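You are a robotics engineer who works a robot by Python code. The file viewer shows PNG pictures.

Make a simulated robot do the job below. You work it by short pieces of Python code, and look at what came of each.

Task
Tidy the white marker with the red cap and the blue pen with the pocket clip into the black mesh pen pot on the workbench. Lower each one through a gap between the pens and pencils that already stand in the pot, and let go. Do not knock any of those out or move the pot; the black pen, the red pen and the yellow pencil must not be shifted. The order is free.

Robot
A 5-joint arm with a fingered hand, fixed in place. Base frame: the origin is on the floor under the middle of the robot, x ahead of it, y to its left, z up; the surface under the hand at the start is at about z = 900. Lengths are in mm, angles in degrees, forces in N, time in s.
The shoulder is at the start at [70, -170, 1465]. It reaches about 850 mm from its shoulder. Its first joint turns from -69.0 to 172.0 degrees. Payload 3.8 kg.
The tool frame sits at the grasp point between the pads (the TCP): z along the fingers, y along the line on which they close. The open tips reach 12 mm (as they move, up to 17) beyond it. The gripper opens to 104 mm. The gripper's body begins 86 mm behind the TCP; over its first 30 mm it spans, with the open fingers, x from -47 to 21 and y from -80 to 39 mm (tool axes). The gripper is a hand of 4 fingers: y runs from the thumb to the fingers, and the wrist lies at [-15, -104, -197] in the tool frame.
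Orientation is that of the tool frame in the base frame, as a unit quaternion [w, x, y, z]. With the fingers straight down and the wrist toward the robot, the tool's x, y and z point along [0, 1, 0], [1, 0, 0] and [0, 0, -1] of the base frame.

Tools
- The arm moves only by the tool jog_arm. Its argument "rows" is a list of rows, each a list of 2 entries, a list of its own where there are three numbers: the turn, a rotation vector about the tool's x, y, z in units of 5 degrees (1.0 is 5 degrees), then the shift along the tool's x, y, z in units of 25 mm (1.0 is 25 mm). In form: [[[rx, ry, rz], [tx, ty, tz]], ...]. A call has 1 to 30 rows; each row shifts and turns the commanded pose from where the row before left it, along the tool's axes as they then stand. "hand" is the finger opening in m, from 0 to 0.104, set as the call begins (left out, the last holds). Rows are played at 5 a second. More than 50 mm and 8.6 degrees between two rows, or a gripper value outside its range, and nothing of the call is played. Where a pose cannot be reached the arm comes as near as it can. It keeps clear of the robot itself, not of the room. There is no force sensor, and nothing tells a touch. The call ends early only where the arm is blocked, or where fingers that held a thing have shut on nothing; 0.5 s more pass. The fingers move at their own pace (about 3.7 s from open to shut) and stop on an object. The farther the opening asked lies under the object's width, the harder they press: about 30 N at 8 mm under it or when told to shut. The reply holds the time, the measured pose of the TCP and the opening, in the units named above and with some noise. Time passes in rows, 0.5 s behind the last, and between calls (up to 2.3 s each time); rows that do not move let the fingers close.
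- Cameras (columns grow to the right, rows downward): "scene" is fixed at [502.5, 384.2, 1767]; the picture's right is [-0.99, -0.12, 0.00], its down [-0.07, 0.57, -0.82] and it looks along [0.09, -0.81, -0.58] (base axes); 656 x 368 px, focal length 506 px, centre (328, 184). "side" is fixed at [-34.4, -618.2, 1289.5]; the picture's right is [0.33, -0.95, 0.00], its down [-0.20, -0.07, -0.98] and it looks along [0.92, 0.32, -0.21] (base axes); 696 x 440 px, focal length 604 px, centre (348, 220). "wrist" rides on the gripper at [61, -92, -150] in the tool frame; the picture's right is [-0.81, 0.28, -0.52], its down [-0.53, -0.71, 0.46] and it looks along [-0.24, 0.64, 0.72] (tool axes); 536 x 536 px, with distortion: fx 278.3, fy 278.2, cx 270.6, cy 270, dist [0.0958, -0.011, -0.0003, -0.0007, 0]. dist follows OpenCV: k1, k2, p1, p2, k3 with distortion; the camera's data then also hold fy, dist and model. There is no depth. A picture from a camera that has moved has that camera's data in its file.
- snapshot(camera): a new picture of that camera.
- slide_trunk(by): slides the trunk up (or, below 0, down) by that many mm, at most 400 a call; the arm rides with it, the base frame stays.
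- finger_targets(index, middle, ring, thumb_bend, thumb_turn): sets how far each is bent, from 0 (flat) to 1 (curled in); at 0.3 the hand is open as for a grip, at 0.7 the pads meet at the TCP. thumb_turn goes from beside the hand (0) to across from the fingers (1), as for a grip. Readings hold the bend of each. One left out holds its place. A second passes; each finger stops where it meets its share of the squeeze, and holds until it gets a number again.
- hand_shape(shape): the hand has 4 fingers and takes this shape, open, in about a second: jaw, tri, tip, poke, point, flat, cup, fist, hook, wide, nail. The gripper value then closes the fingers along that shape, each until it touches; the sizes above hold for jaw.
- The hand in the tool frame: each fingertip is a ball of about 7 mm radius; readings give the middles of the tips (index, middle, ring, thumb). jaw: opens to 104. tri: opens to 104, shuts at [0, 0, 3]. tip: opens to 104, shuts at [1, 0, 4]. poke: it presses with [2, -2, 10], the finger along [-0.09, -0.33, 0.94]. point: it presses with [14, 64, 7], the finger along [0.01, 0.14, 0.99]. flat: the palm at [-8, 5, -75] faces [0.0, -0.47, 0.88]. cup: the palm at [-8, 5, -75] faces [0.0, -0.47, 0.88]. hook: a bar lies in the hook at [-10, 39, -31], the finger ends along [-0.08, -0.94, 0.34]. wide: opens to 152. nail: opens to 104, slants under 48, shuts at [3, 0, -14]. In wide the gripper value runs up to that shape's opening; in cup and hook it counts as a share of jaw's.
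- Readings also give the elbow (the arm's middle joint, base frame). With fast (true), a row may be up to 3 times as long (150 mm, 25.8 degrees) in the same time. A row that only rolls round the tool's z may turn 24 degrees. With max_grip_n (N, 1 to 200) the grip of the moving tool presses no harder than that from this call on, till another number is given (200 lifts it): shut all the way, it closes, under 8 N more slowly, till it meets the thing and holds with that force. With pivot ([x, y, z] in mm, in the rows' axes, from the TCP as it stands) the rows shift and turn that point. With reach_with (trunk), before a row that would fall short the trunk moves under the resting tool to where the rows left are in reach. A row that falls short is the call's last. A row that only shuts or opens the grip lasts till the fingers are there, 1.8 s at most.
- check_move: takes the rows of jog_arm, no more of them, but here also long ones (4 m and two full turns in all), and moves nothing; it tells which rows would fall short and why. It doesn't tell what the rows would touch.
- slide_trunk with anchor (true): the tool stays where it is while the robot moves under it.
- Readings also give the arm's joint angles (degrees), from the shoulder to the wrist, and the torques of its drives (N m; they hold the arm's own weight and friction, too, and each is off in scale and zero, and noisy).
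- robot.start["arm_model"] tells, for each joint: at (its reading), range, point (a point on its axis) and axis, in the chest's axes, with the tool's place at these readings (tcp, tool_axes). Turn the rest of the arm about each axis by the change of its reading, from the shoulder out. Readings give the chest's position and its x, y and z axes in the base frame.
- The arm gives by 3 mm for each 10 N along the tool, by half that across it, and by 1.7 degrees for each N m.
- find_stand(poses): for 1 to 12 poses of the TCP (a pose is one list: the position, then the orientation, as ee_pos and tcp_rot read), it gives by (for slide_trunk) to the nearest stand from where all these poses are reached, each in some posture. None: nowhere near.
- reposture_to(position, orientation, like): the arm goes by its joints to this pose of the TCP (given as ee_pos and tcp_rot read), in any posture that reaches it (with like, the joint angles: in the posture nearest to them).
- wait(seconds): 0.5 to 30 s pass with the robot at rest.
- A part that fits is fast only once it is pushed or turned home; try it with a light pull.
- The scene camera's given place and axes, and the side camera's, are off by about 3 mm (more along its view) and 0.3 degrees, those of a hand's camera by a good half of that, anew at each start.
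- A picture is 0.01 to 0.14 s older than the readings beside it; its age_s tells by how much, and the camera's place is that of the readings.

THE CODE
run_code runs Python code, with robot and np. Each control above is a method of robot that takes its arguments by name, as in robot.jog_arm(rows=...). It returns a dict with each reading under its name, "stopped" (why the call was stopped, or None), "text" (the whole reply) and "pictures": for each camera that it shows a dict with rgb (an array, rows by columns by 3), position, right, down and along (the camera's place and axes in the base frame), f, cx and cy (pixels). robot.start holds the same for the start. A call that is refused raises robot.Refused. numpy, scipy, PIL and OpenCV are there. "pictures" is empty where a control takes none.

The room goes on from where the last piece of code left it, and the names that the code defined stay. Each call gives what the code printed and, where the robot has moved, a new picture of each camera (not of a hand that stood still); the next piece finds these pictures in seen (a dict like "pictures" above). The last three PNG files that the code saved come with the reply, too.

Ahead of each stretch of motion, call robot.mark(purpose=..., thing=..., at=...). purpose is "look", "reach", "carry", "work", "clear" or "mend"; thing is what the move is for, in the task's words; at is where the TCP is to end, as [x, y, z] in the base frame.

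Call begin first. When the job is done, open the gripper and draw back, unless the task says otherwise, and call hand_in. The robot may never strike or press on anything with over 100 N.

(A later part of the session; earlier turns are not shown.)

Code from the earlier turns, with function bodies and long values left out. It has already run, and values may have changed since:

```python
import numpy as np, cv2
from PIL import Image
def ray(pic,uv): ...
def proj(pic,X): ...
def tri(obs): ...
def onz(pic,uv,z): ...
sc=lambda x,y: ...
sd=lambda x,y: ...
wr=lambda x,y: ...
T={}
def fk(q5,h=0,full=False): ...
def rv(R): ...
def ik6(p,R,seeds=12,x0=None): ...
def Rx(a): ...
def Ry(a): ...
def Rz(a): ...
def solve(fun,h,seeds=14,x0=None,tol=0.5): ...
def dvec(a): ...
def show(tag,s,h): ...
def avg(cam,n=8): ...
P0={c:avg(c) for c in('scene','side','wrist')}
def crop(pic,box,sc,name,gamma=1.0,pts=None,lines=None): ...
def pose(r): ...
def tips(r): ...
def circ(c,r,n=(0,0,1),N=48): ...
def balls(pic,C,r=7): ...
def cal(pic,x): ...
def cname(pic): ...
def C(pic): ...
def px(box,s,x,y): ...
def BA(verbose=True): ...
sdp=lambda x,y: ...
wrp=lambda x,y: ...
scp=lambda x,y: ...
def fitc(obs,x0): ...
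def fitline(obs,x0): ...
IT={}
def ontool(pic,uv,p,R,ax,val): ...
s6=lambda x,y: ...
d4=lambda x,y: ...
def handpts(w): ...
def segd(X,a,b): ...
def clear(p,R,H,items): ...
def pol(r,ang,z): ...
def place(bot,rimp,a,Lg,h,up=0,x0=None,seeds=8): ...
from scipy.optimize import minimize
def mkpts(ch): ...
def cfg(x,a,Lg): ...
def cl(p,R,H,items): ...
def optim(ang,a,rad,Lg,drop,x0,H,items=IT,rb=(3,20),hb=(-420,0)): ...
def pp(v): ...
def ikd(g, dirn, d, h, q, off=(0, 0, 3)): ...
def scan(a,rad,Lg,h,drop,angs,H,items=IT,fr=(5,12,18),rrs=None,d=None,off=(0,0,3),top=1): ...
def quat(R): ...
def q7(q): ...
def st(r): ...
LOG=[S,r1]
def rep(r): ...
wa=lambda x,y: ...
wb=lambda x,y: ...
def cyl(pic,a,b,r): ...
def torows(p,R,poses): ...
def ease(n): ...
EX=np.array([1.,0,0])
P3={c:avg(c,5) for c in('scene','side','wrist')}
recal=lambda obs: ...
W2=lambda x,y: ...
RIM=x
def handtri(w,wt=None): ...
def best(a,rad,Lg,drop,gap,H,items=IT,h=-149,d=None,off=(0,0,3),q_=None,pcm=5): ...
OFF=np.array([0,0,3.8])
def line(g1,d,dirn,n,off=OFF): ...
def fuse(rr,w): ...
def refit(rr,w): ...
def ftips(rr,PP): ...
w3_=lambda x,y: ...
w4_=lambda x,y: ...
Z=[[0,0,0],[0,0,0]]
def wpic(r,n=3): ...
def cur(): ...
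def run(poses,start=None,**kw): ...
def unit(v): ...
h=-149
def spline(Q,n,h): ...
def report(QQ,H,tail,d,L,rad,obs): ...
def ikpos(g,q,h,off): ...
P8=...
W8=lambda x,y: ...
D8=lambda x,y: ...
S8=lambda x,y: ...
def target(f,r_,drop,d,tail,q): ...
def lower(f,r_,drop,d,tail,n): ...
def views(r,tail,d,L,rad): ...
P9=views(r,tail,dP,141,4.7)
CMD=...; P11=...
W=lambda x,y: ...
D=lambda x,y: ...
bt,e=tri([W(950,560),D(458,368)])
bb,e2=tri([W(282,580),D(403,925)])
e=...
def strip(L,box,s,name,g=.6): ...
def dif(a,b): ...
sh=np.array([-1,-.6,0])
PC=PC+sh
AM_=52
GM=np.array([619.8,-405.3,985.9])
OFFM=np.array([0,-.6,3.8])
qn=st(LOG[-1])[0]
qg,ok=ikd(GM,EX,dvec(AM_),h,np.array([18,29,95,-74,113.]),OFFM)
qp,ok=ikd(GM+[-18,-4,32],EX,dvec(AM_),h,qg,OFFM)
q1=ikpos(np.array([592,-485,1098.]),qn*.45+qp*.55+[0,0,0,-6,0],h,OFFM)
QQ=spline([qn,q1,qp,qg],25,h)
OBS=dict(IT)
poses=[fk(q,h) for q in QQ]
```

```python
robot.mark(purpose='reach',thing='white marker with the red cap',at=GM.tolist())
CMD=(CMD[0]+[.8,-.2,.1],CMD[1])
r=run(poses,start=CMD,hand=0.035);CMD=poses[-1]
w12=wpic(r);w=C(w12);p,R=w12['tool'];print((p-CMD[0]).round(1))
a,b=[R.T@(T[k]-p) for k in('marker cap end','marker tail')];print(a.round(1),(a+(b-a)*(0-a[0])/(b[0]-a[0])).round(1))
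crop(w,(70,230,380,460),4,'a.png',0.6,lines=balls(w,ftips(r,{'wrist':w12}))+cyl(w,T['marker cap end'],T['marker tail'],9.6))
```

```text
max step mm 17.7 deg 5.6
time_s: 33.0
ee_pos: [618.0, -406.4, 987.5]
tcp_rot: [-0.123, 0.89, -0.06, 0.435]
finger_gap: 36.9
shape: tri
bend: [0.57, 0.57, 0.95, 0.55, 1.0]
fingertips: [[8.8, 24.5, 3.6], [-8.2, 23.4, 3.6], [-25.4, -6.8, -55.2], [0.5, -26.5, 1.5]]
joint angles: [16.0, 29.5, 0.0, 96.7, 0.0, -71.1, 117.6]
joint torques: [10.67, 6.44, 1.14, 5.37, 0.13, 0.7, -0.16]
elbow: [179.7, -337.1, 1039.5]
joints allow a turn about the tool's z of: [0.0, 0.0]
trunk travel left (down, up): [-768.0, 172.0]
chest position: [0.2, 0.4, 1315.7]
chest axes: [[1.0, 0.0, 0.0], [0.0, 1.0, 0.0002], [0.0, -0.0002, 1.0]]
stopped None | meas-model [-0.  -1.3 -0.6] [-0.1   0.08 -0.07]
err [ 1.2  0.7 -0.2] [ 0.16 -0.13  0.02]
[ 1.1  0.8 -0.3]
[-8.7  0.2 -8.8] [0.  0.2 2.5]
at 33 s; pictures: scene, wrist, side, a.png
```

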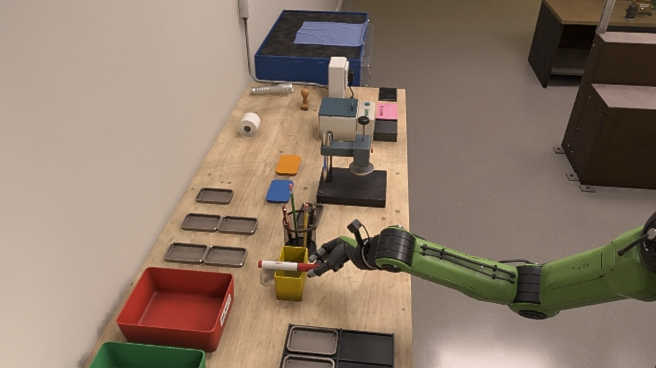

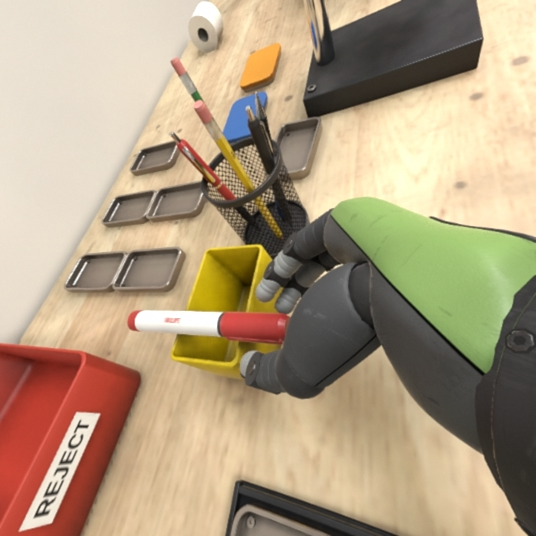

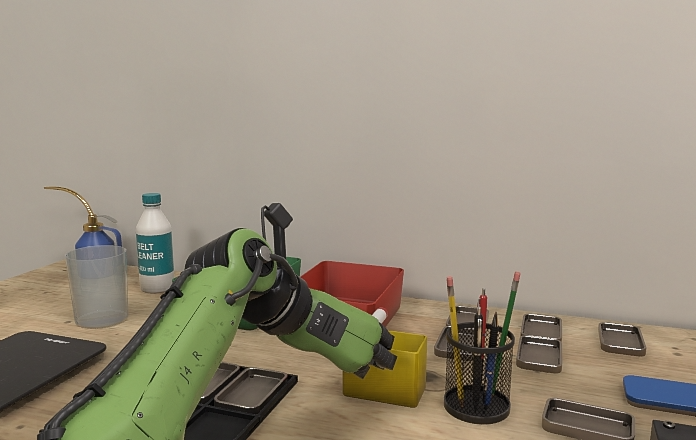

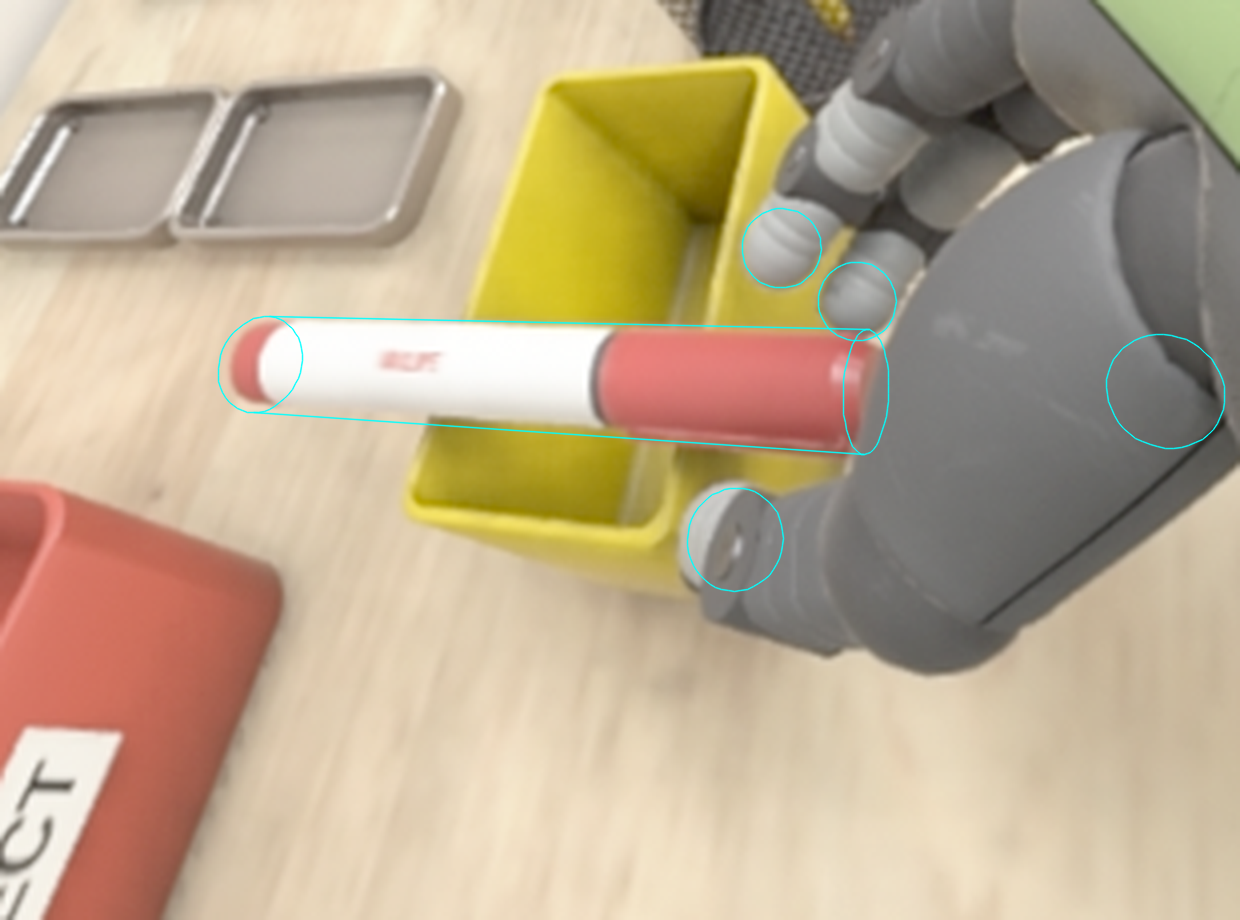

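```python
r=robot.jog_arm(rows=[[[0,0,0],[0,0.8/25,0]]]+[Z]*5,hand=0.0,max_grip_n=12);rep(r)
CMD=(CMD[0]+CMD[1]@[0,.8,0]+[.7,.4,-.1],CMD[1])
w13=wpic(r)
if 9<r['finger_gap']<22:
    robot.mark(purpose='carry',thing='white marker with the red cap',at=[696,-524,1045])
    poses=line(GM+[0,0,50],dvec(AM_),EX,6,OFFM);r=run(poses,start=CMD);CMD=poses[-1]
w14=wpic(r);w=C(w14);P14={c:avg(c,3) for c in('scene','side')}
p,R=w14['tool'];g=p+R@OFFM;dd=R@dvec(AM_)
for pic,box,s,n in((w,(70,230,380,460),4,'a.png'),(C(P14['scene']),(235,200,355,290),9,'b.png')):
    crop(pic,box,s,n,0.6,lines=cyl(pic,g-15*dd,g+119*dd,9.5))
crop(w13,(70,230,380,460),4,'c.png',.6)
```

```text
time_s: 36.0
ee_pos: [618.3, -406.5, 988.7]
tcp_rot: [-0.122, 0.89, -0.06, 0.435]
finger_gap: 10.1
shape: tri
bend: [0.71, 0.67, 1.0, 0.63, 1.0]
fingertips: [[8.9, 4.9, 2.5], [-9.0, 11.1, 2.8], [-24.4, -5.4, -64.1], [0.4, -17.4, 2.2]]
joint angles: [16.0, 29.6, 0.0, 96.6, 0.0, -71.1, 117.6]
joint torques: [9.29, 6.12, 0.79, 4.67, 0.09, 0.53, -0.13]
elbow: [179.3, -336.4, 1040.3]
joints allow a turn about the tool's z of: [0.0, 0.0]
trunk travel left (down, up): [-768.0, 172.0]
chest position: [-0.1, 0.5, 1315.7]
chest axes: [[1.0, 0.0, 0.0002], [0.0, 1.0, 0.0], [-0.0002, 0.0, 1.0]]
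stopped None | meas-model [ 0.5 -0.2  0.9] [-0.12 -0.   -0.04]
max step mm 11.9 deg 0.6
time_s: 38.2
ee_pos: [615.6, -406.9, 1038.4]
tcp_rot: [-0.103, 0.892, -0.051, 0.437]
finger_gap: 9.2
shape: tri
bend: [0.71, 0.68, 1.0, 0.63, 1.0]
fingertips: [[8.0, 5.3, 4.2], [-9.0, 11.1, 2.8], [-24.6, -3.5, -66.0], [0.9, -16.1, 3.1]]
joint angles: [19.0, 31.2, 0.0, 102.2, 0.0, -78.8, 115.4]
joint torques: [11.19, 7.08, 1.15, 4.91, 0.09, 0.86, -0.13]
elbow: [192.4, -343.5, 1048.9]
joints allow a turn about the tool's z of: [0.0, 0.0]
trunk travel left (down, up): [-768.0, 172.0]
chest position: [0.3, 0.3, 1315.7]
chest axes: [[1.0, 0.0, -0.0001], [0.0, 1.0, 0.0002], [0.0001, -0.0002, 1.0]]
stopped None | meas-model [-1.2 -0.6 -0. ] [0.05 0.07 0.04]
err [-0.6 -0.2  0.4] [ 0.2  -0.23 -0.12]
at 38 s; pictures: scene, wrist, side, a.png, b.png, c.png
```

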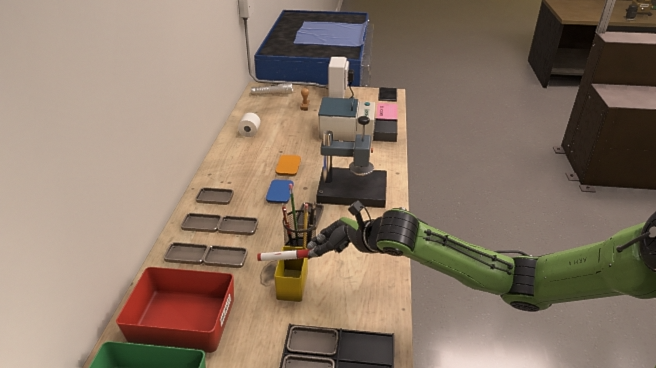

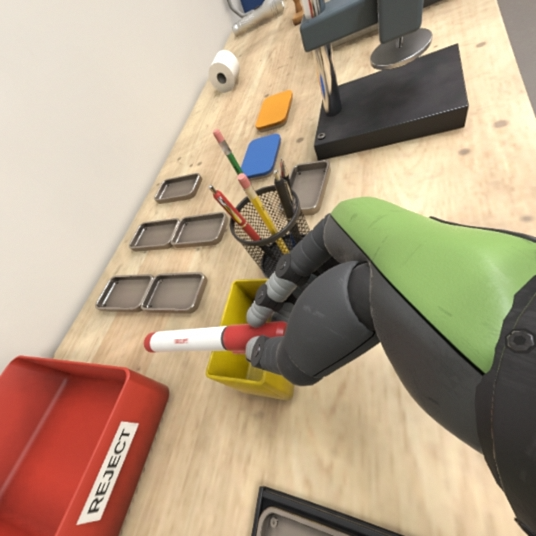

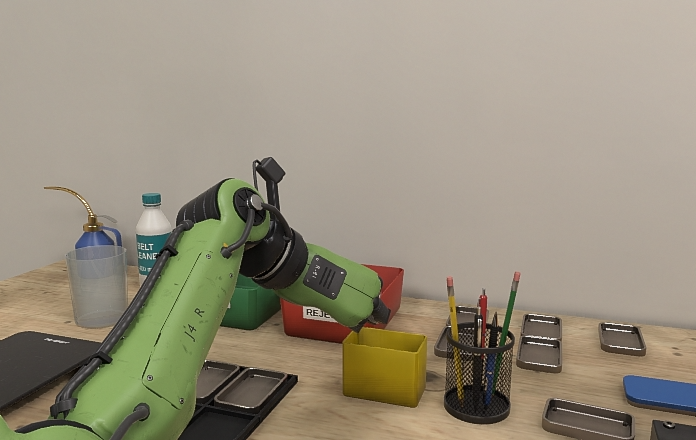

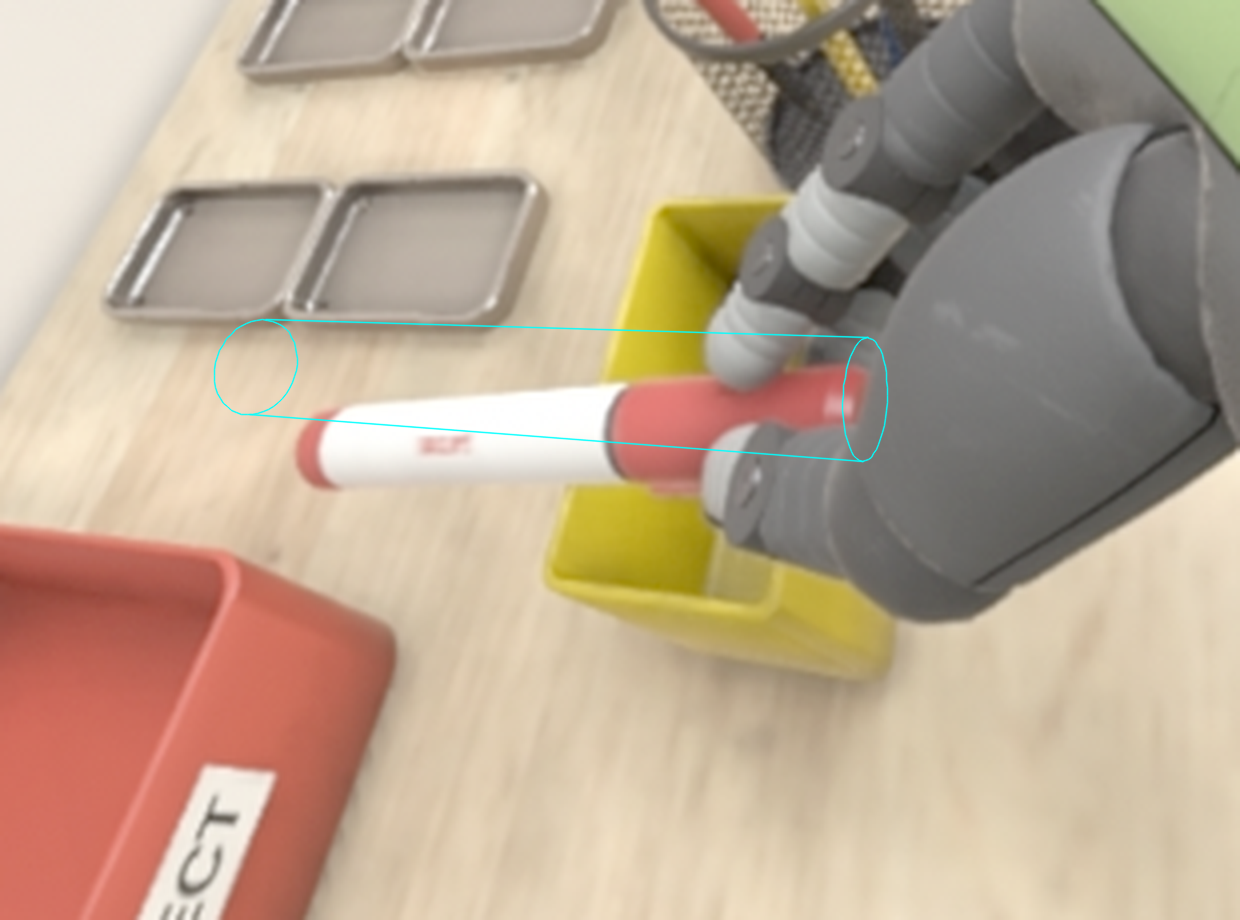

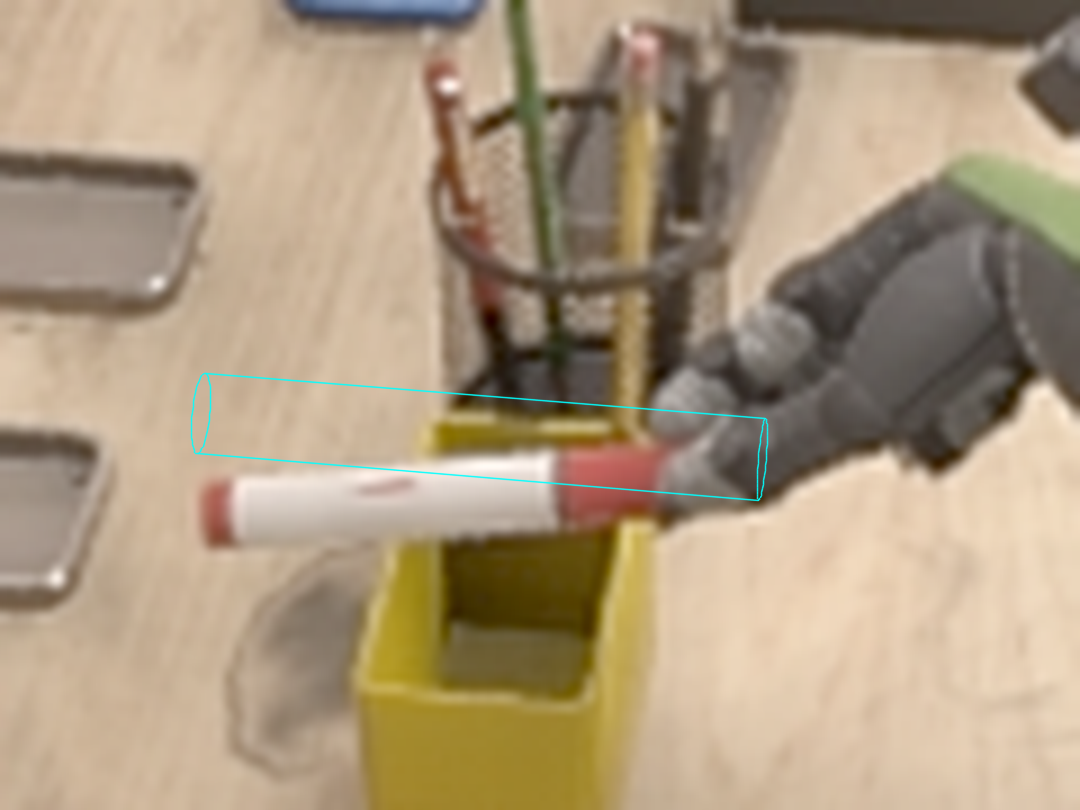

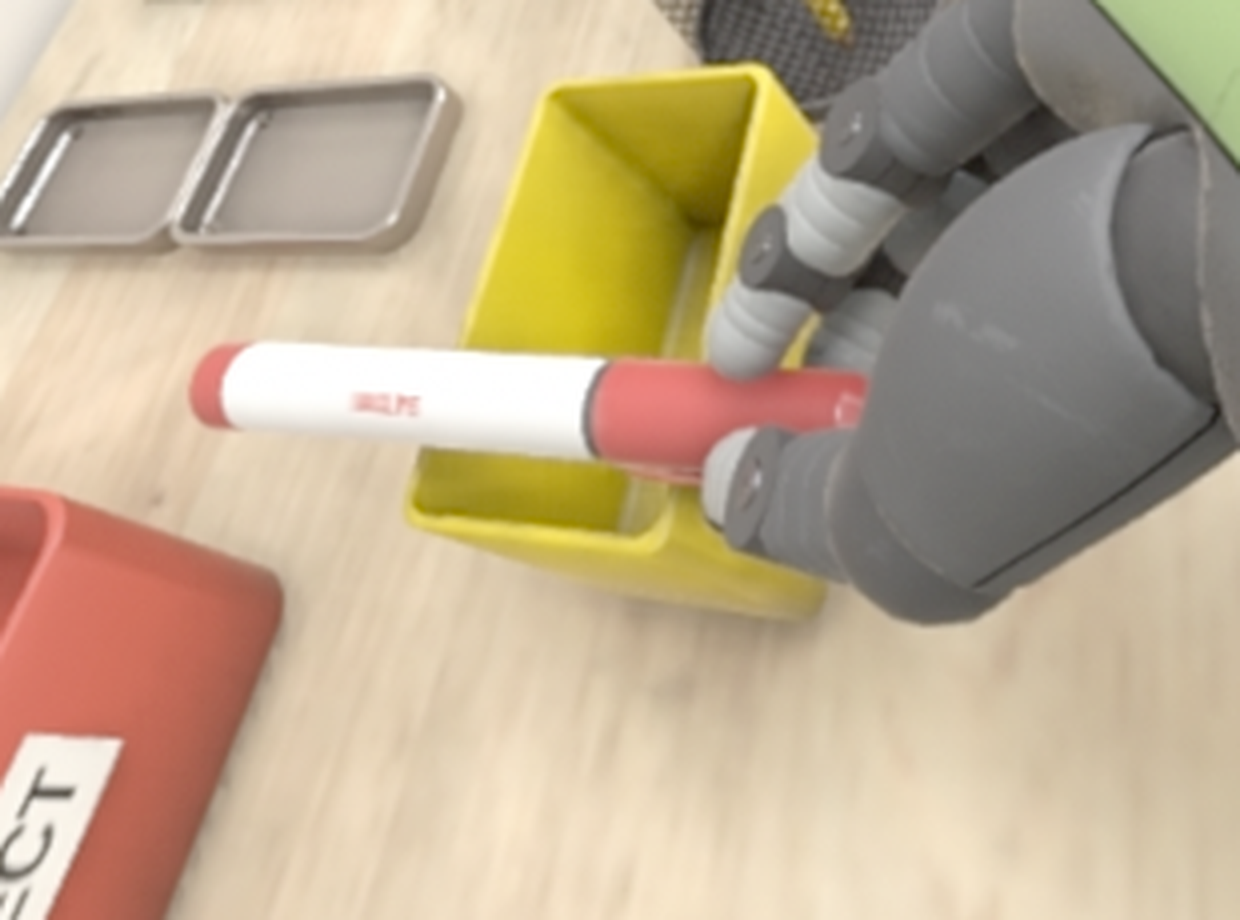

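```python
s_=C(P14['scene']);X=[]
for k,a,b in(('tail',(325,449),(208,514)),('cap edge',(640,430),(566,490))):
    x,e=tri([(w,px((70,230),4,*a)),(s_,px((235,200),9,*b))]);X.append(R.T@(x-p));print(k,x.round(1),X[-1].round(1),e)
tailM=X[0];dM=unit(tailM-[0,-3.3,4.5]);print(dM,unit(X[0]-X[1]),np.linalg.norm(tailM-[0,-3.3,4.5]));offM=tailM-119*dM
import inspect
def best(rad,Lg,drop,gap,H,d,off,rmax,pcm=4.5,q_=None,h=-149,items=IT):
    out=[];e=np.array([np.cos(np.radians(gap)),np.sin(np.radians(gap)),0])
    def geo(q):
        p,R=fk(q,h);u=-(R@d);g=p+R@off;at=lambda z:g+u*(z-g[2])/u[2]
        return p,R,u,g,g-u*Lg,at(905),at(997)
    def con(v):
        p,R,u,g,b,f,r=geo(v[:5]);c=[np.min([cl(p+u*s,R,H,items) for s in(0,15,30,50)],0)-v[5]]
        X=np.linspace(b,g+u*15,12);X=np.r_[X,X-[0,0,drop]];c.append([segd(X,A,B).min()-rr-rad-pcm for A,B,rr in items.values()])
        fr=(f-PC)[:2];r_=(r-PC)[:2];n=r_/np.linalg.norm(r_);lat=fr[0]*n[1]-fr[1]*n[0]
        c.append([rmax-np.linalg.norm(r_),np.linalg.norm(r_)-(rmax-4),905+drop-b[2],b[2]-905,fr@n-0,20-fr@n,3-lat,3+lat,(r-f)@e-12]);return np.concatenate(c)
    for an in(-16,0,16):
      for r0 in(2,10):
        f=pol(r0,gap+an/2,905);r=pol(rmax,gap+an,997);u=unit(r-f)
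        q,ok=ikd(f+u*(Lg+drop),-u,d,h,np.array([50,29,50,-60,-27.]) if q_ is None else q_,off)
        if not ok: continue
        s=minimize(lambda v:-v[5],np.r_[q,0],constraints={'type':'ineq','fun':con},bounds=[(x-20,x+20) for x in q]+[(-30,30)],method='SLSQP',options={'maxiter':50})
        if con(s.x).min()>-.3: out.append((s.x[5],s.x[:5]))
    if not out: return None,'none'
    m,q=max(out,key=lambda t:t[0]);G=geo(q)
    return q.round(2),'%5.1f %s%s %s'%(m,pp(G[5]),pp(G[6]),cl(G[0],G[1],H,items).round())
for da in(0,6,12,20):
    d=Ry(-da)@dM
    for dr in(15,25): print(da,d.round(2),dr,best(9.3,119,dr,62,handtri(22),d,offM,22.5,pcm=5.5))
```

```text
tail [ 736.5 -396.  1013.8] [ 52.5  -5.  110.9] [[0.1, 0.1], [-0.0, -0.1]]
cap edge [ 650.7 -400.6 1026.5] [10.6 -3.3 34.9] [[0.3, 0.3], [-0.1, -0.1]]
[ 0.44269913 -0.01406423  0.89655991] [ 0.48363473 -0.01960197  0.87505041] 118.64545356432825
0 [ 0.44 -0.01  0.9 ] 15 (array([ 63.27,  26.62,  34.49, -60.88, -38.31]), '  5.6 (r4,102°)(r23,48°) [ 6. 45.  6. 32. 44.]')
0 [ 0.44 -0.01  0.9 ] 25 (array([ 62.4 ,  26.42,  37.9 , -63.07, -40.13]), '  7.6 (r3,142°)(r23,52°) [ 8. 50. 11. 35. 49.]')
6 [ 0.35 -0.01  0.94] 15 (array([ 64.55,  26.88,  32.78, -61.7 , -31.92]), '  4.5 (r4,107°)(r23,54°) [ 4. 44.  4. 32. 45.]')
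6 [ 0.35 -0.01  0.94] 25 (array([ 67.95,  26.59,  28.52, -61.45, -35.91]), '  8.6 (r3,142°)(r23,52°) [ 9. 48.  9. 36. 50.]')
12 [ 0.25 -0.01  0.97] 15 (array([ 81.34,  27.58,   1.32, -47.92, -34.93]), '  4.0 (r4,106°)(r23,54°) [ 4. 43.  4. 31. 45.]')
12 [ 0.25 -0.01  0.97] 25 (array([ 80.46,  27.22,   5.13, -51.4 , -36.41]), '  7.9 (r3,143°)(r22,53°) [ 8. 48.  8. 36. 50.]')
20 [ 0.11 -0.01  0.99] 15 (array([ 57.51,  28.54,  45.3 , -66.06,  -5.71]), '  1.1 (r3,39°)(r22,70°) [ 1. 34.  1. 32. 49.]')
20 [ 0.11 -0.01  0.99] 25 (array([ 63.11,  27.83,  37.73, -65.7 , -12.65]), '  5.0 (r0,333°)(r22,63°) [ 5. 41.  5. 36. 53.]')
at 38 s; pictures: none, as the robot has not moved
```

```python
d4=Ry(-3)@dM;t4=offM+119*d4;qn=st(LOG[-1])[0]
uM=unit(pol(22,54,997)-pol(4,80,905))
qh,ok=ikd(pol(20,62,1035),-uM,d4,h,np.array([63,27,35,-61,-30.]),t4)
q2,ok2=ikd(pol(42,64,1065),unit(-uM+[.12,.12,0]),d4,h,qh,t4)
q1=ikpos(np.array([636,-440,1120.]),qn*.58+qh*.42+[0,0,0,-8,0],h,offM)
print(ok,ok2)
QQ=spline([qn,q1,q2,qh],28,h)
OBS=dict(IT);OBS['bin']=(T['bin c2'],T['bin c3'],1)
report(QQ,handtri(14),t4,d4,130,9.5,OBS)
poses=[fk(q,h) for q in QQ];t=robot.check_move(rows=torows(*CMD,poses))['text'];print(t)
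for da in(0,10,20):
    d=Ry(-da)@dM;pen=np.c_[np.linspace(offM,offM+115*d,25),np.full(25,9.5)];print(da,np.min([cl(*P_,pen,OBS) for P_ in poses],0).round())
```

```text
True True
[ 19.  31. 102. -79. 114.] [ 617. -406. 1041.] tail [ 735. -393. 1009.] hand 72.0 pen [102. 169. 137. 132. 153.  31.]
[ 20.  31. 103. -80. 110.] [ 617. -406. 1046.] tail [ 734. -390. 1011.] hand 70.0 pen [102. 170. 139. 132. 153.  33.]
[ 21.  32. 103. -80. 105.] [ 618. -406. 1053.] tail [ 733. -387. 1013.] hand 69.0 pen [101. 173. 141. 132. 153.  36.]
[ 22.  32. 103. -81.  99.] [ 618. -407. 1061.] tail [ 730. -385. 1015.] hand 67.0 pen [100. 174. 142. 132. 153.  38.]
[ 23.  32. 103. -82.  93.] [ 619. -409. 1069.] tail [ 727. -384. 1017.] hand 64.0 pen [ 98. 175. 142. 132. 153.  39.]
[ 24.  33. 103. -83.  87.] [ 620. -411. 1077.] tail [ 725. -384. 1019.] hand 64.0 pen [ 95. 174. 141. 131. 152.  40.]
[ 26.  33. 103. -83.  81.] [ 621. -414. 1085.] tail [ 722. -386. 1021.] hand 64.0 pen [ 92. 172. 139. 130. 150.  40.]
[ 27.  33. 102. -84.  75.] [ 623. -418. 1093.] tail [ 719. -390. 1022.] hand 64.0 pen [ 88. 169. 135. 127. 148.  40.]
[ 29.  33. 101. -84.  69.] [ 625. -423. 1101.] tail [ 717. -395. 1024.] hand 63.0 pen [ 84. 164. 131. 125. 145.  41.]
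[ 31.  33. 100. -85.  63.] [ 628. -429. 1109.] tail [ 715. -402. 1026.] hand 63.0 pen [ 79. 159. 125. 121. 142.  43.]
[ 34.  33.  98. -85.  56.] [ 632. -436. 1117.] tail [ 714. -410. 1029.] hand 63.0 pen [ 74. 152. 118. 117. 138.  45.]
[ 36.  33.  96. -85.  50.] [ 637. -443. 1125.] tail [ 713. -419. 1032.] hand 63.0 pen [ 68. 144. 110. 113. 133.  47.]
[ 39.  33.  93. -86.  44.] [ 642. -450. 1134.] tail [ 712. -428. 1035.] hand 64.0 pen [ 63. 137. 102. 109. 128.  51.]
[ 42.  32.  90. -86.  38.] [ 647. -458. 1142.] tail [ 711. -437. 1040.] hand 68.0 pen [ 59. 129.  93. 105. 124.  54.]
[ 45.  32.  87. -86.  32.] [ 653. -466. 1151.] tail [ 710. -447. 1044.] hand 74.0 pen [ 56. 121.  85. 101. 119.  59.]
[ 49.  32.  83. -86.  26.] [ 658. -473. 1159.] tail [ 709. -455. 1049.] hand 80.0 pen [ 53. 113.  77.  97. 115.  63.]
[ 52.  31.  79. -85.  19.] [ 664. -480. 1168.] tail [ 708. -464. 1054.] hand 84.0 pen [ 51. 106.  70.  93. 111.  68.]
[ 55.  31.  75. -85.  13.] [ 669. -486. 1175.] tail [ 706. -472. 1059.] hand 89.0 pen [ 49.  99.  63.  89. 106.  73.]
[ 59.  30.  71. -84.   6.] [ 674. -491. 1183.] tail [ 704. -479. 1064.] hand 95.0 pen [ 46.  93.  57.  84. 100.  77.]
[ 62.  30.  66. -84.  -0.] [ 679. -496. 1189.] tail [ 701. -486. 1068.] hand 101.0 pen [43. 86. 52. 78. 94. 82.]
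[ 65.  29.  62. -83.  -7.] [ 684. -500. 1193.] tail [ 698. -493. 1071.] hand 105.0 pen [40. 80. 48. 73. 88. 85.]
[ 67.  29.  57. -82. -14.] [ 689. -503. 1194.] tail [ 695. -500. 1071.] hand 108.0 pen [35. 73. 43. 67. 82. 87.]
[ 70.  28.  53. -81. -20.] [ 692. -505. 1192.] tail [ 692. -506. 1069.] hand 107.0 pen [31. 66. 37. 60. 74. 87.]
[ 71.  28.  50. -79. -26.] [ 695. -507. 1185.] tail [ 689. -513. 1063.] hand 102.0 pen [27. 59. 30. 51. 66. 84.]
[ 71.  28.  47. -78. -31.] [ 698. -508. 1175.] tail [ 686. -520. 1053.] hand 94.0 pen [23. 51. 23. 43. 56. 79.]
[ 71.  27.  45. -77. -35.] [ 699. -510. 1165.] tail [ 683. -526. 1044.] hand 85.0 pen [21. 45. 19. 37. 49. 75.]
[ 71.  27.  44. -76. -37.] [ 700. -511. 1158.] tail [ 682. -529. 1038.] hand 79.0 pen [20. 41. 17. 33. 44. 72.]
[ 71.  27.  43. -76. -39.] [ 700. -511. 1155.] tail [ 681. -531. 1035.] hand 77.0 pen [20. 39. 17. 31. 42. 71.]
every row is in reach
fingertips at the last pose, as now bent (base frame): [[702.0, -508.0, 1147.0], [711.0, -521.0, 1155.0], [704.0, -499.0, 1224.0], [684.0, -515.0, 1154.0]]
0 [18. 45. 21. 35. 47. 35.]
10 [28. 27. 11. 30. 37. 20.]
20 [25.  9. 15. 35. 35.  3.]
at 38 s; pictures: scene, wrist, side
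```

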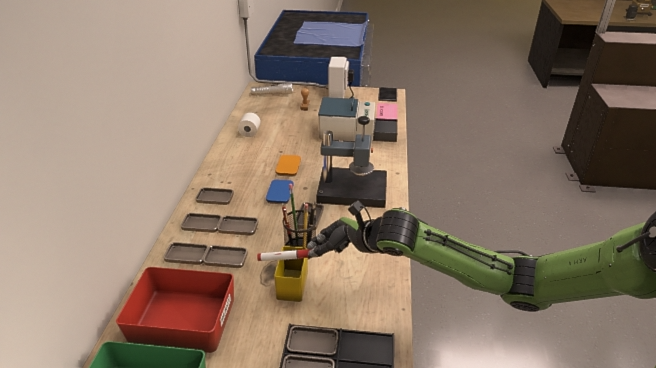

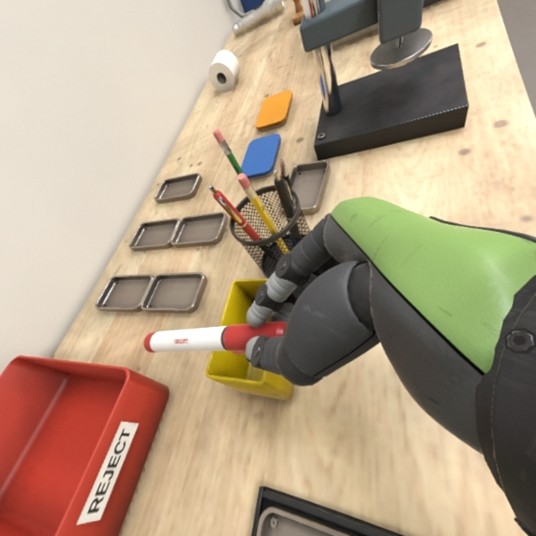

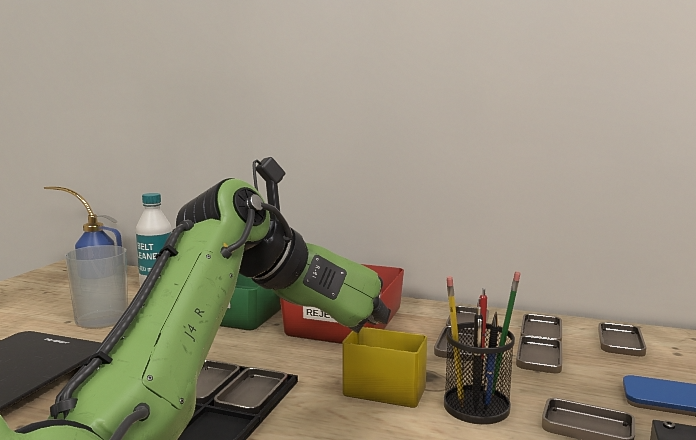

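```python
qh,ok=ikd(pol(27,65,1050),-uM,d4,h,qh,t4)
q2,ok2=ikd(pol(50,66,1068),unit(-uM+[.14,.14,0]),d4,h,qh,t4)
q1=ikpos(np.array([636,-440,1128.]),qn*.58+qh*.42+[0,0,0,-9,0],h,offM)
QQ=spline([qn,q1,q2,qh],25,h);poses=[fk(q,h) for q in QQ];t=robot.check_move(rows=torows(*CMD,poses))['text'];m=[]
for da in(0,10,20):
    d=Ry(-da)@dM;pen=np.c_[np.linspace(offM,offM+115*d,25),np.full(25,9.5)];m.append(np.min([cl(*P_,pen,OBS) for P_ in poses],0).round())
print(t,m)
if t.startswith('every row') and np.min(m)>4:
    r=run(poses,start=CMD);CMD=poses[-1]
    P15={c:avg(c,3) for c in('scene','side')};P15['wrist']=wpic(r);p,R=P15['wrist']['tool'];print((p-CMD[0]).round(1))
    for pic,box,s,n in((C(P15['wrist']),(40,230,350,460),4,'a.png'),(C(P15['scene']),(245,130,345,260),8,'b.png'),(C(P15['side']),(390,180,530,360),6,'c.png')):
        crop(pic,box,s,n,0.6,lines=cyl(pic,p+R@tailM,p+R@(tailM-134*dM),9.3)+[circ([*PC[:2],996],39.5)])
```

```text
every row is in reach
fingertips at the last pose, as now bent (base frame): [[704.0, -500.0, 1162.0], [713.0, -514.0, 1170.0], [705.0, -492.0, 1239.0], [685.0, -508.0, 1169.0]] [array([20., 54., 26., 41., 56., 36.]), array([27., 35., 15., 36., 46., 20.]), array([25., 17., 17., 40., 43.,  3.])]
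at 38 s; pictures: scene, wrist, side
```

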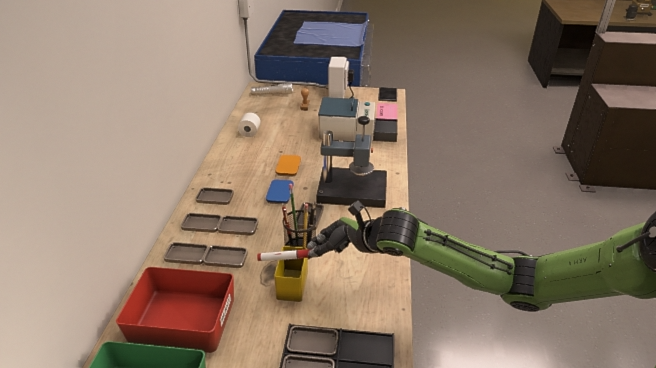

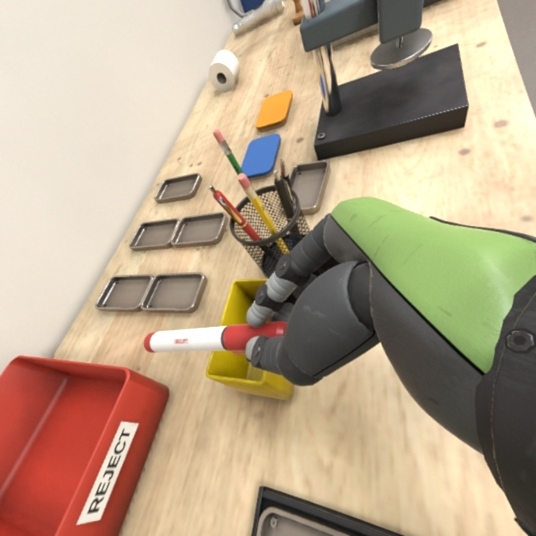

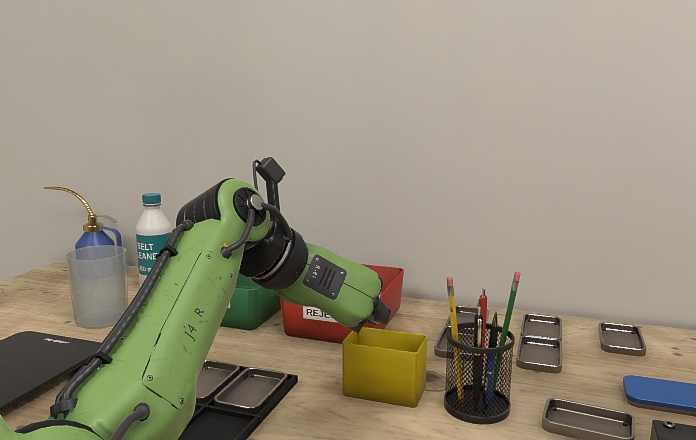

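```python
r=run(poses,start=CMD);CMD=poses[-1]
P15={c:avg(c,3) for c in('scene','side')};P15['wrist']=wpic(r);p,R=P15['wrist']['tool'];print((p-CMD[0]).round(1))
for pic,box,s,n in((C(P15['wrist']),(40,230,350,460),4,'a.png'),(C(P15['scene']),(245,130,345,260),8,'b.png'),(C(P15['side']),(390,180,530,360),6,'c.png')):
    crop(pic,box,s,n,0.6,lines=cyl(pic,p+R@tailM,p+R@(tailM-134*dM),9.3)+[circ([*PC[:2],996],39.5)])
```

```text
max step mm 13.8 deg 6.7
time_s: 43.6
ee_pos: [702.1, -505.4, 1169.1]
tcp_rot: [0.156, 0.638, 0.719, -0.227]
finger_gap: 9.2
shape: tri
bend: [0.71, 0.68, 1.0, 0.63, 1.0]
fingertips: [[9.1, 3.8, 3.1], [-9.0, 11.1, 2.8], [-24.6, -3.5, -66.0], [0.9, -16.1, 3.1]]
joint angles: [72.7, 26.5, 0.0, 43.1, 0.0, -77.2, -39.9]
joint torques: [18.74, 1.15, 0.91, 5.93, 0.09, 0.82, 0.01]
elbow: [372.6, -316.9, 1255.3]
joints allow a turn about the tool's z of: [0.0, 0.0]
trunk travel left (down, up): [-768.0, 172.0]
chest position: [0.4, 0.2, 1315.7]
chest axes: [[1.0, 0.0, -0.0001], [0.0, 1.0, 0.0003], [0.0001, -0.0003, 1.0]]
stopped None | meas-model [ 0.1 -1.  -0. ] [-0.01 -0.14 -0.  ]
err [ 0.1 -0.8 -0.6] [-0.08 -0.06  0.05]
[-0.1 -1.1 -0.5]
at 44 s; pictures: scene, wrist, side, a.png, b.png, c.png
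```

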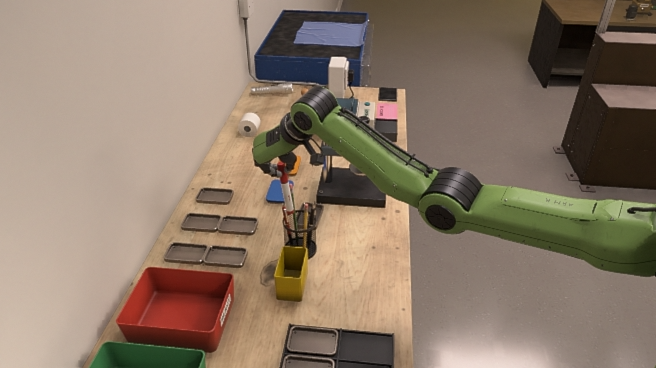

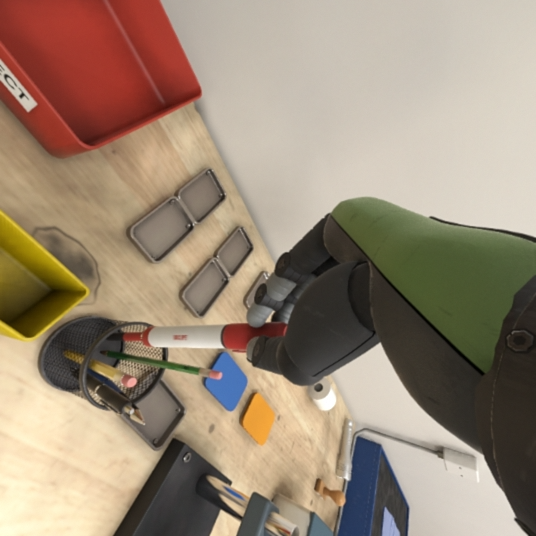

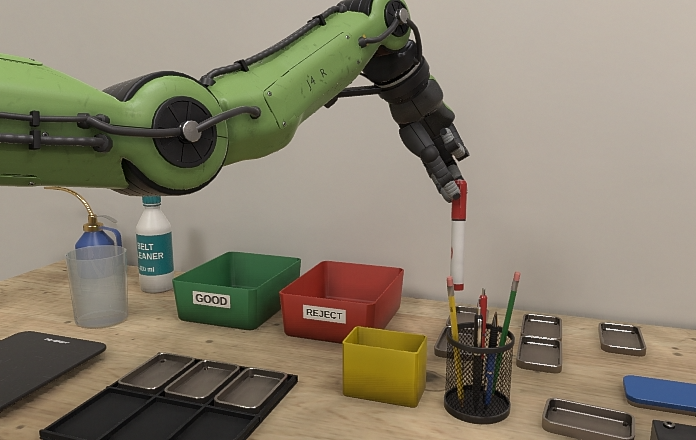

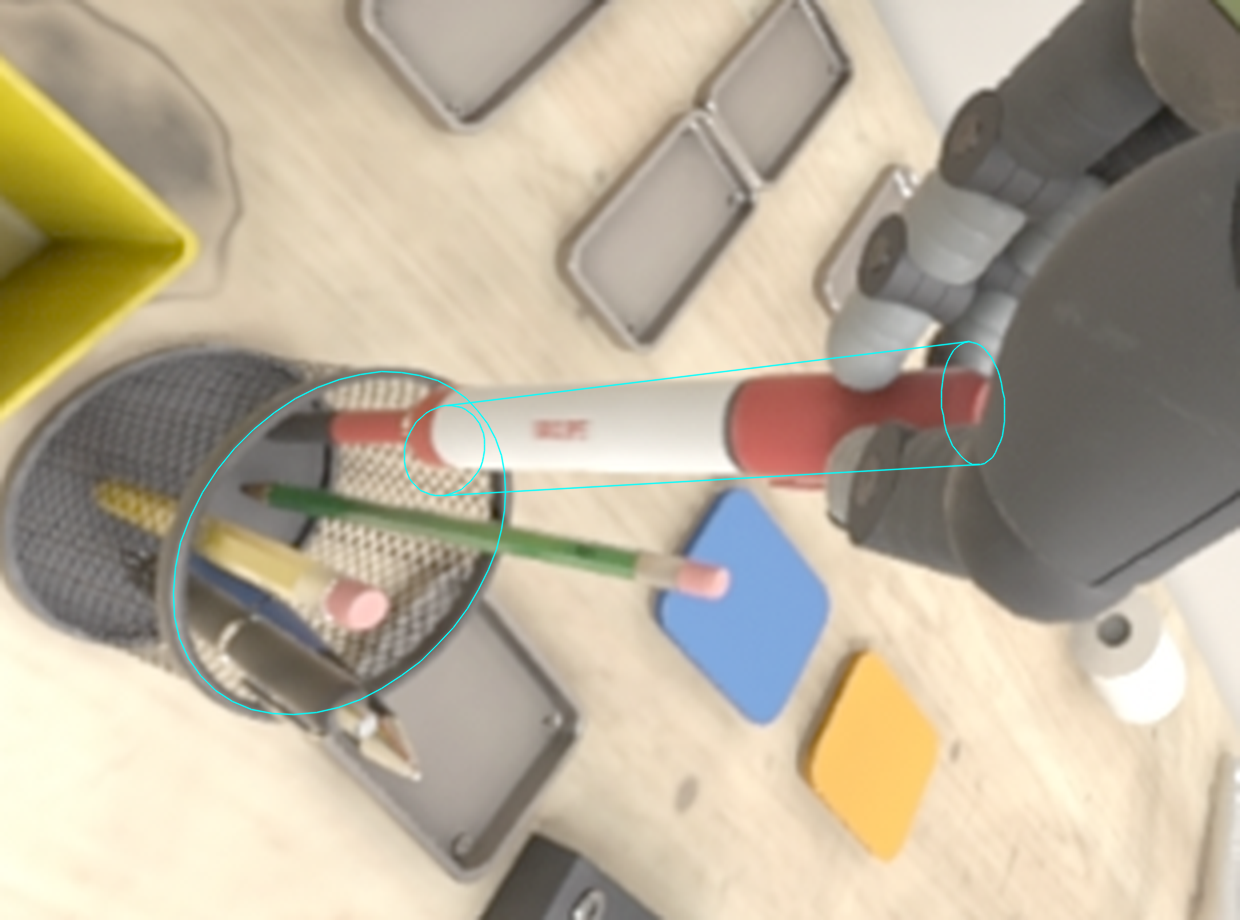

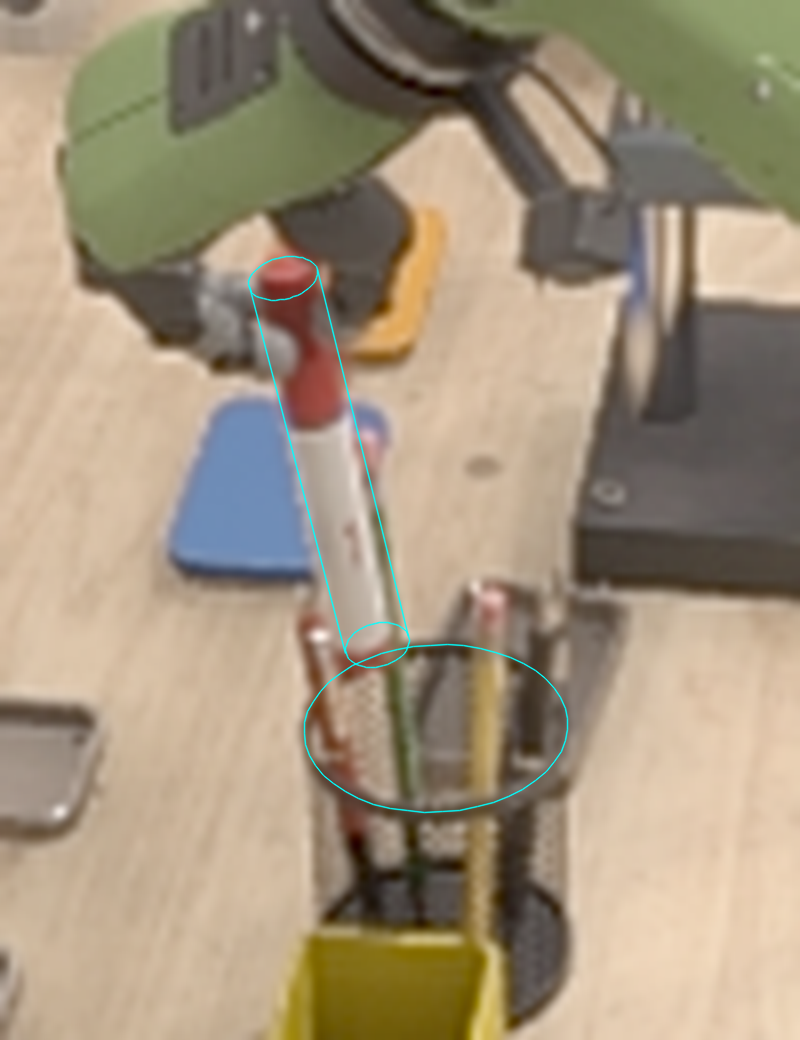

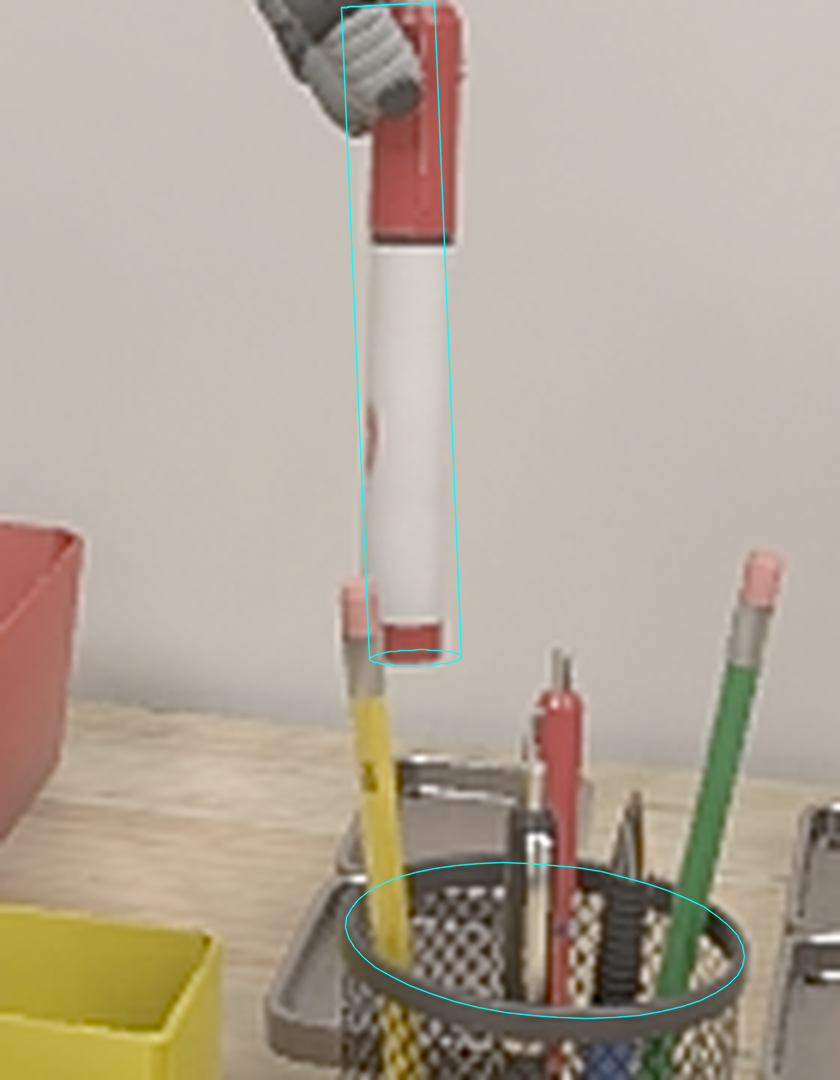

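```python
W=lambda x,y:(C(P15['wrist']),px((40,230),4,x,y));D=lambda x,y:(C(P15['side']),px((390,180),6,x,y));Sx=lambda x,y:(C(P15['scene']),px((245,130),8,x,y))
X={}
for k,o in(('tail',[W(440,428),D(412,658),Sx(364,660)]),('edge',[W(762,426),D(413,238),Sx(320,412)]),('top',[D(421,3),Sx(286,275)]),
  ('yellow',[W(365,608),D(357,580),Sx(492,598)]),('green',[W(720,582),D(765,555)]),('black',[W(368,724),D(532,745)]),('blue',[W(420,778),D(637,790)])):
    x,e=tri(o);X[k]=R.T@(x-p);print(k,x.round(1),X[k].round(1),e)
print('green tip',pp(onz(*W(240,488),904)),'yellow tip',pp(onz(*W(85,490),904)))
print(fitc([W(165,610),W(215,460),W(330,372),W(500,520),W(440,650),W(270,716),W(195,680),D(343,925),D(450,1003),D(600,1020),D(742,962),D(660,888),D(470,866)],RIM))
tailM=X['tail'];dM=unit(X['tail']-(X['edge']+X['top'])/2);offM=tailM-119*dM;print(dM,offM)
for dr in(10,16,22,28): print(dr,best(8.7,119,dr,62,handtri(22),dM,offM,23.5,pcm=5.5))
```

```text
tail [ 685.9 -517.3 1046. ] [ 55.4  -0.9 111.9] [[0.8, 0.0], [-0.9, 1.0], [-0.0, -0.5]]
edge [ 694.7 -514.1 1133.9] [11.7 -3.3 35. ] [[-1.6, 0.6], [-0.1, 0.1], [-0.4, -0.5]]
top [ 700.8 -512.3 1180. ] [-11.3  -3.   -5.4] [[-0.7, 1.1], [-0.1, -0.8]]
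yellow [ 647.4 -512.3 1074.6] [ 50.1 -42.2  87.5] [[0.3, -0.1], [-0.3, 0.4], [0.0, -0.2]]
green [ 696.5 -587.1 1073.5] [-19.3   0.3 124.5] [[-0.5, -0.1], [0.3, -0.3]]
black [ 637.6 -548.1 1048.2] [ 34.7 -51.5 129.4] [[1.0, 0.2], [-0.5, 0.4]]
blue [ 635.5 -569.4 1043.2] [ 19.6 -54.6 144.9] [[-0.8, -0.1], [0.5, -0.3]]
green tip (r15,303°) yellow tip (r23,126°)
(array([ 671.2240356 , -548.46194277,  995.61606823,   40.15487386]), array([ 0.26400656,  0.32356011,  1.3943716 , -0.82737176,  1.74065976, -0.16958645,  0.04044947, -0.61928933, -0.40791031, -0.49048475, -0.46626261,  0.21017095, -0.99231325]))
[0.49402014 0.02025147 0.86921458] [-3.41790069 -3.27931565  8.44003548]
10 (array([ 63.87,  25.98,  32.93, -60.78, -44.34]), '  7.7 (r4,94°)(r23,43°) [ 8. 47. 12. 34. 47.]')
16 (array([ 63.84,  25.83,  34.11, -61.94, -45.85]), '  9.2 (r3,118°)(r23,45°) [ 9. 49. 14. 36. 49.]')
22 (array([ 63.3 ,  25.72,  36.2 , -63.27, -46.62]), ' 10.3 (r3,137°)(r23,47°) [10. 51. 17. 38. 52.]')
28 (array([ 62.02,  25.71,  39.62, -64.82, -46.35]), ' 10.8 (r3,140°)(r24,50°) [11. 55. 20. 40. 55.]')
at 44 s; pictures: none, as the robot has not moved
```

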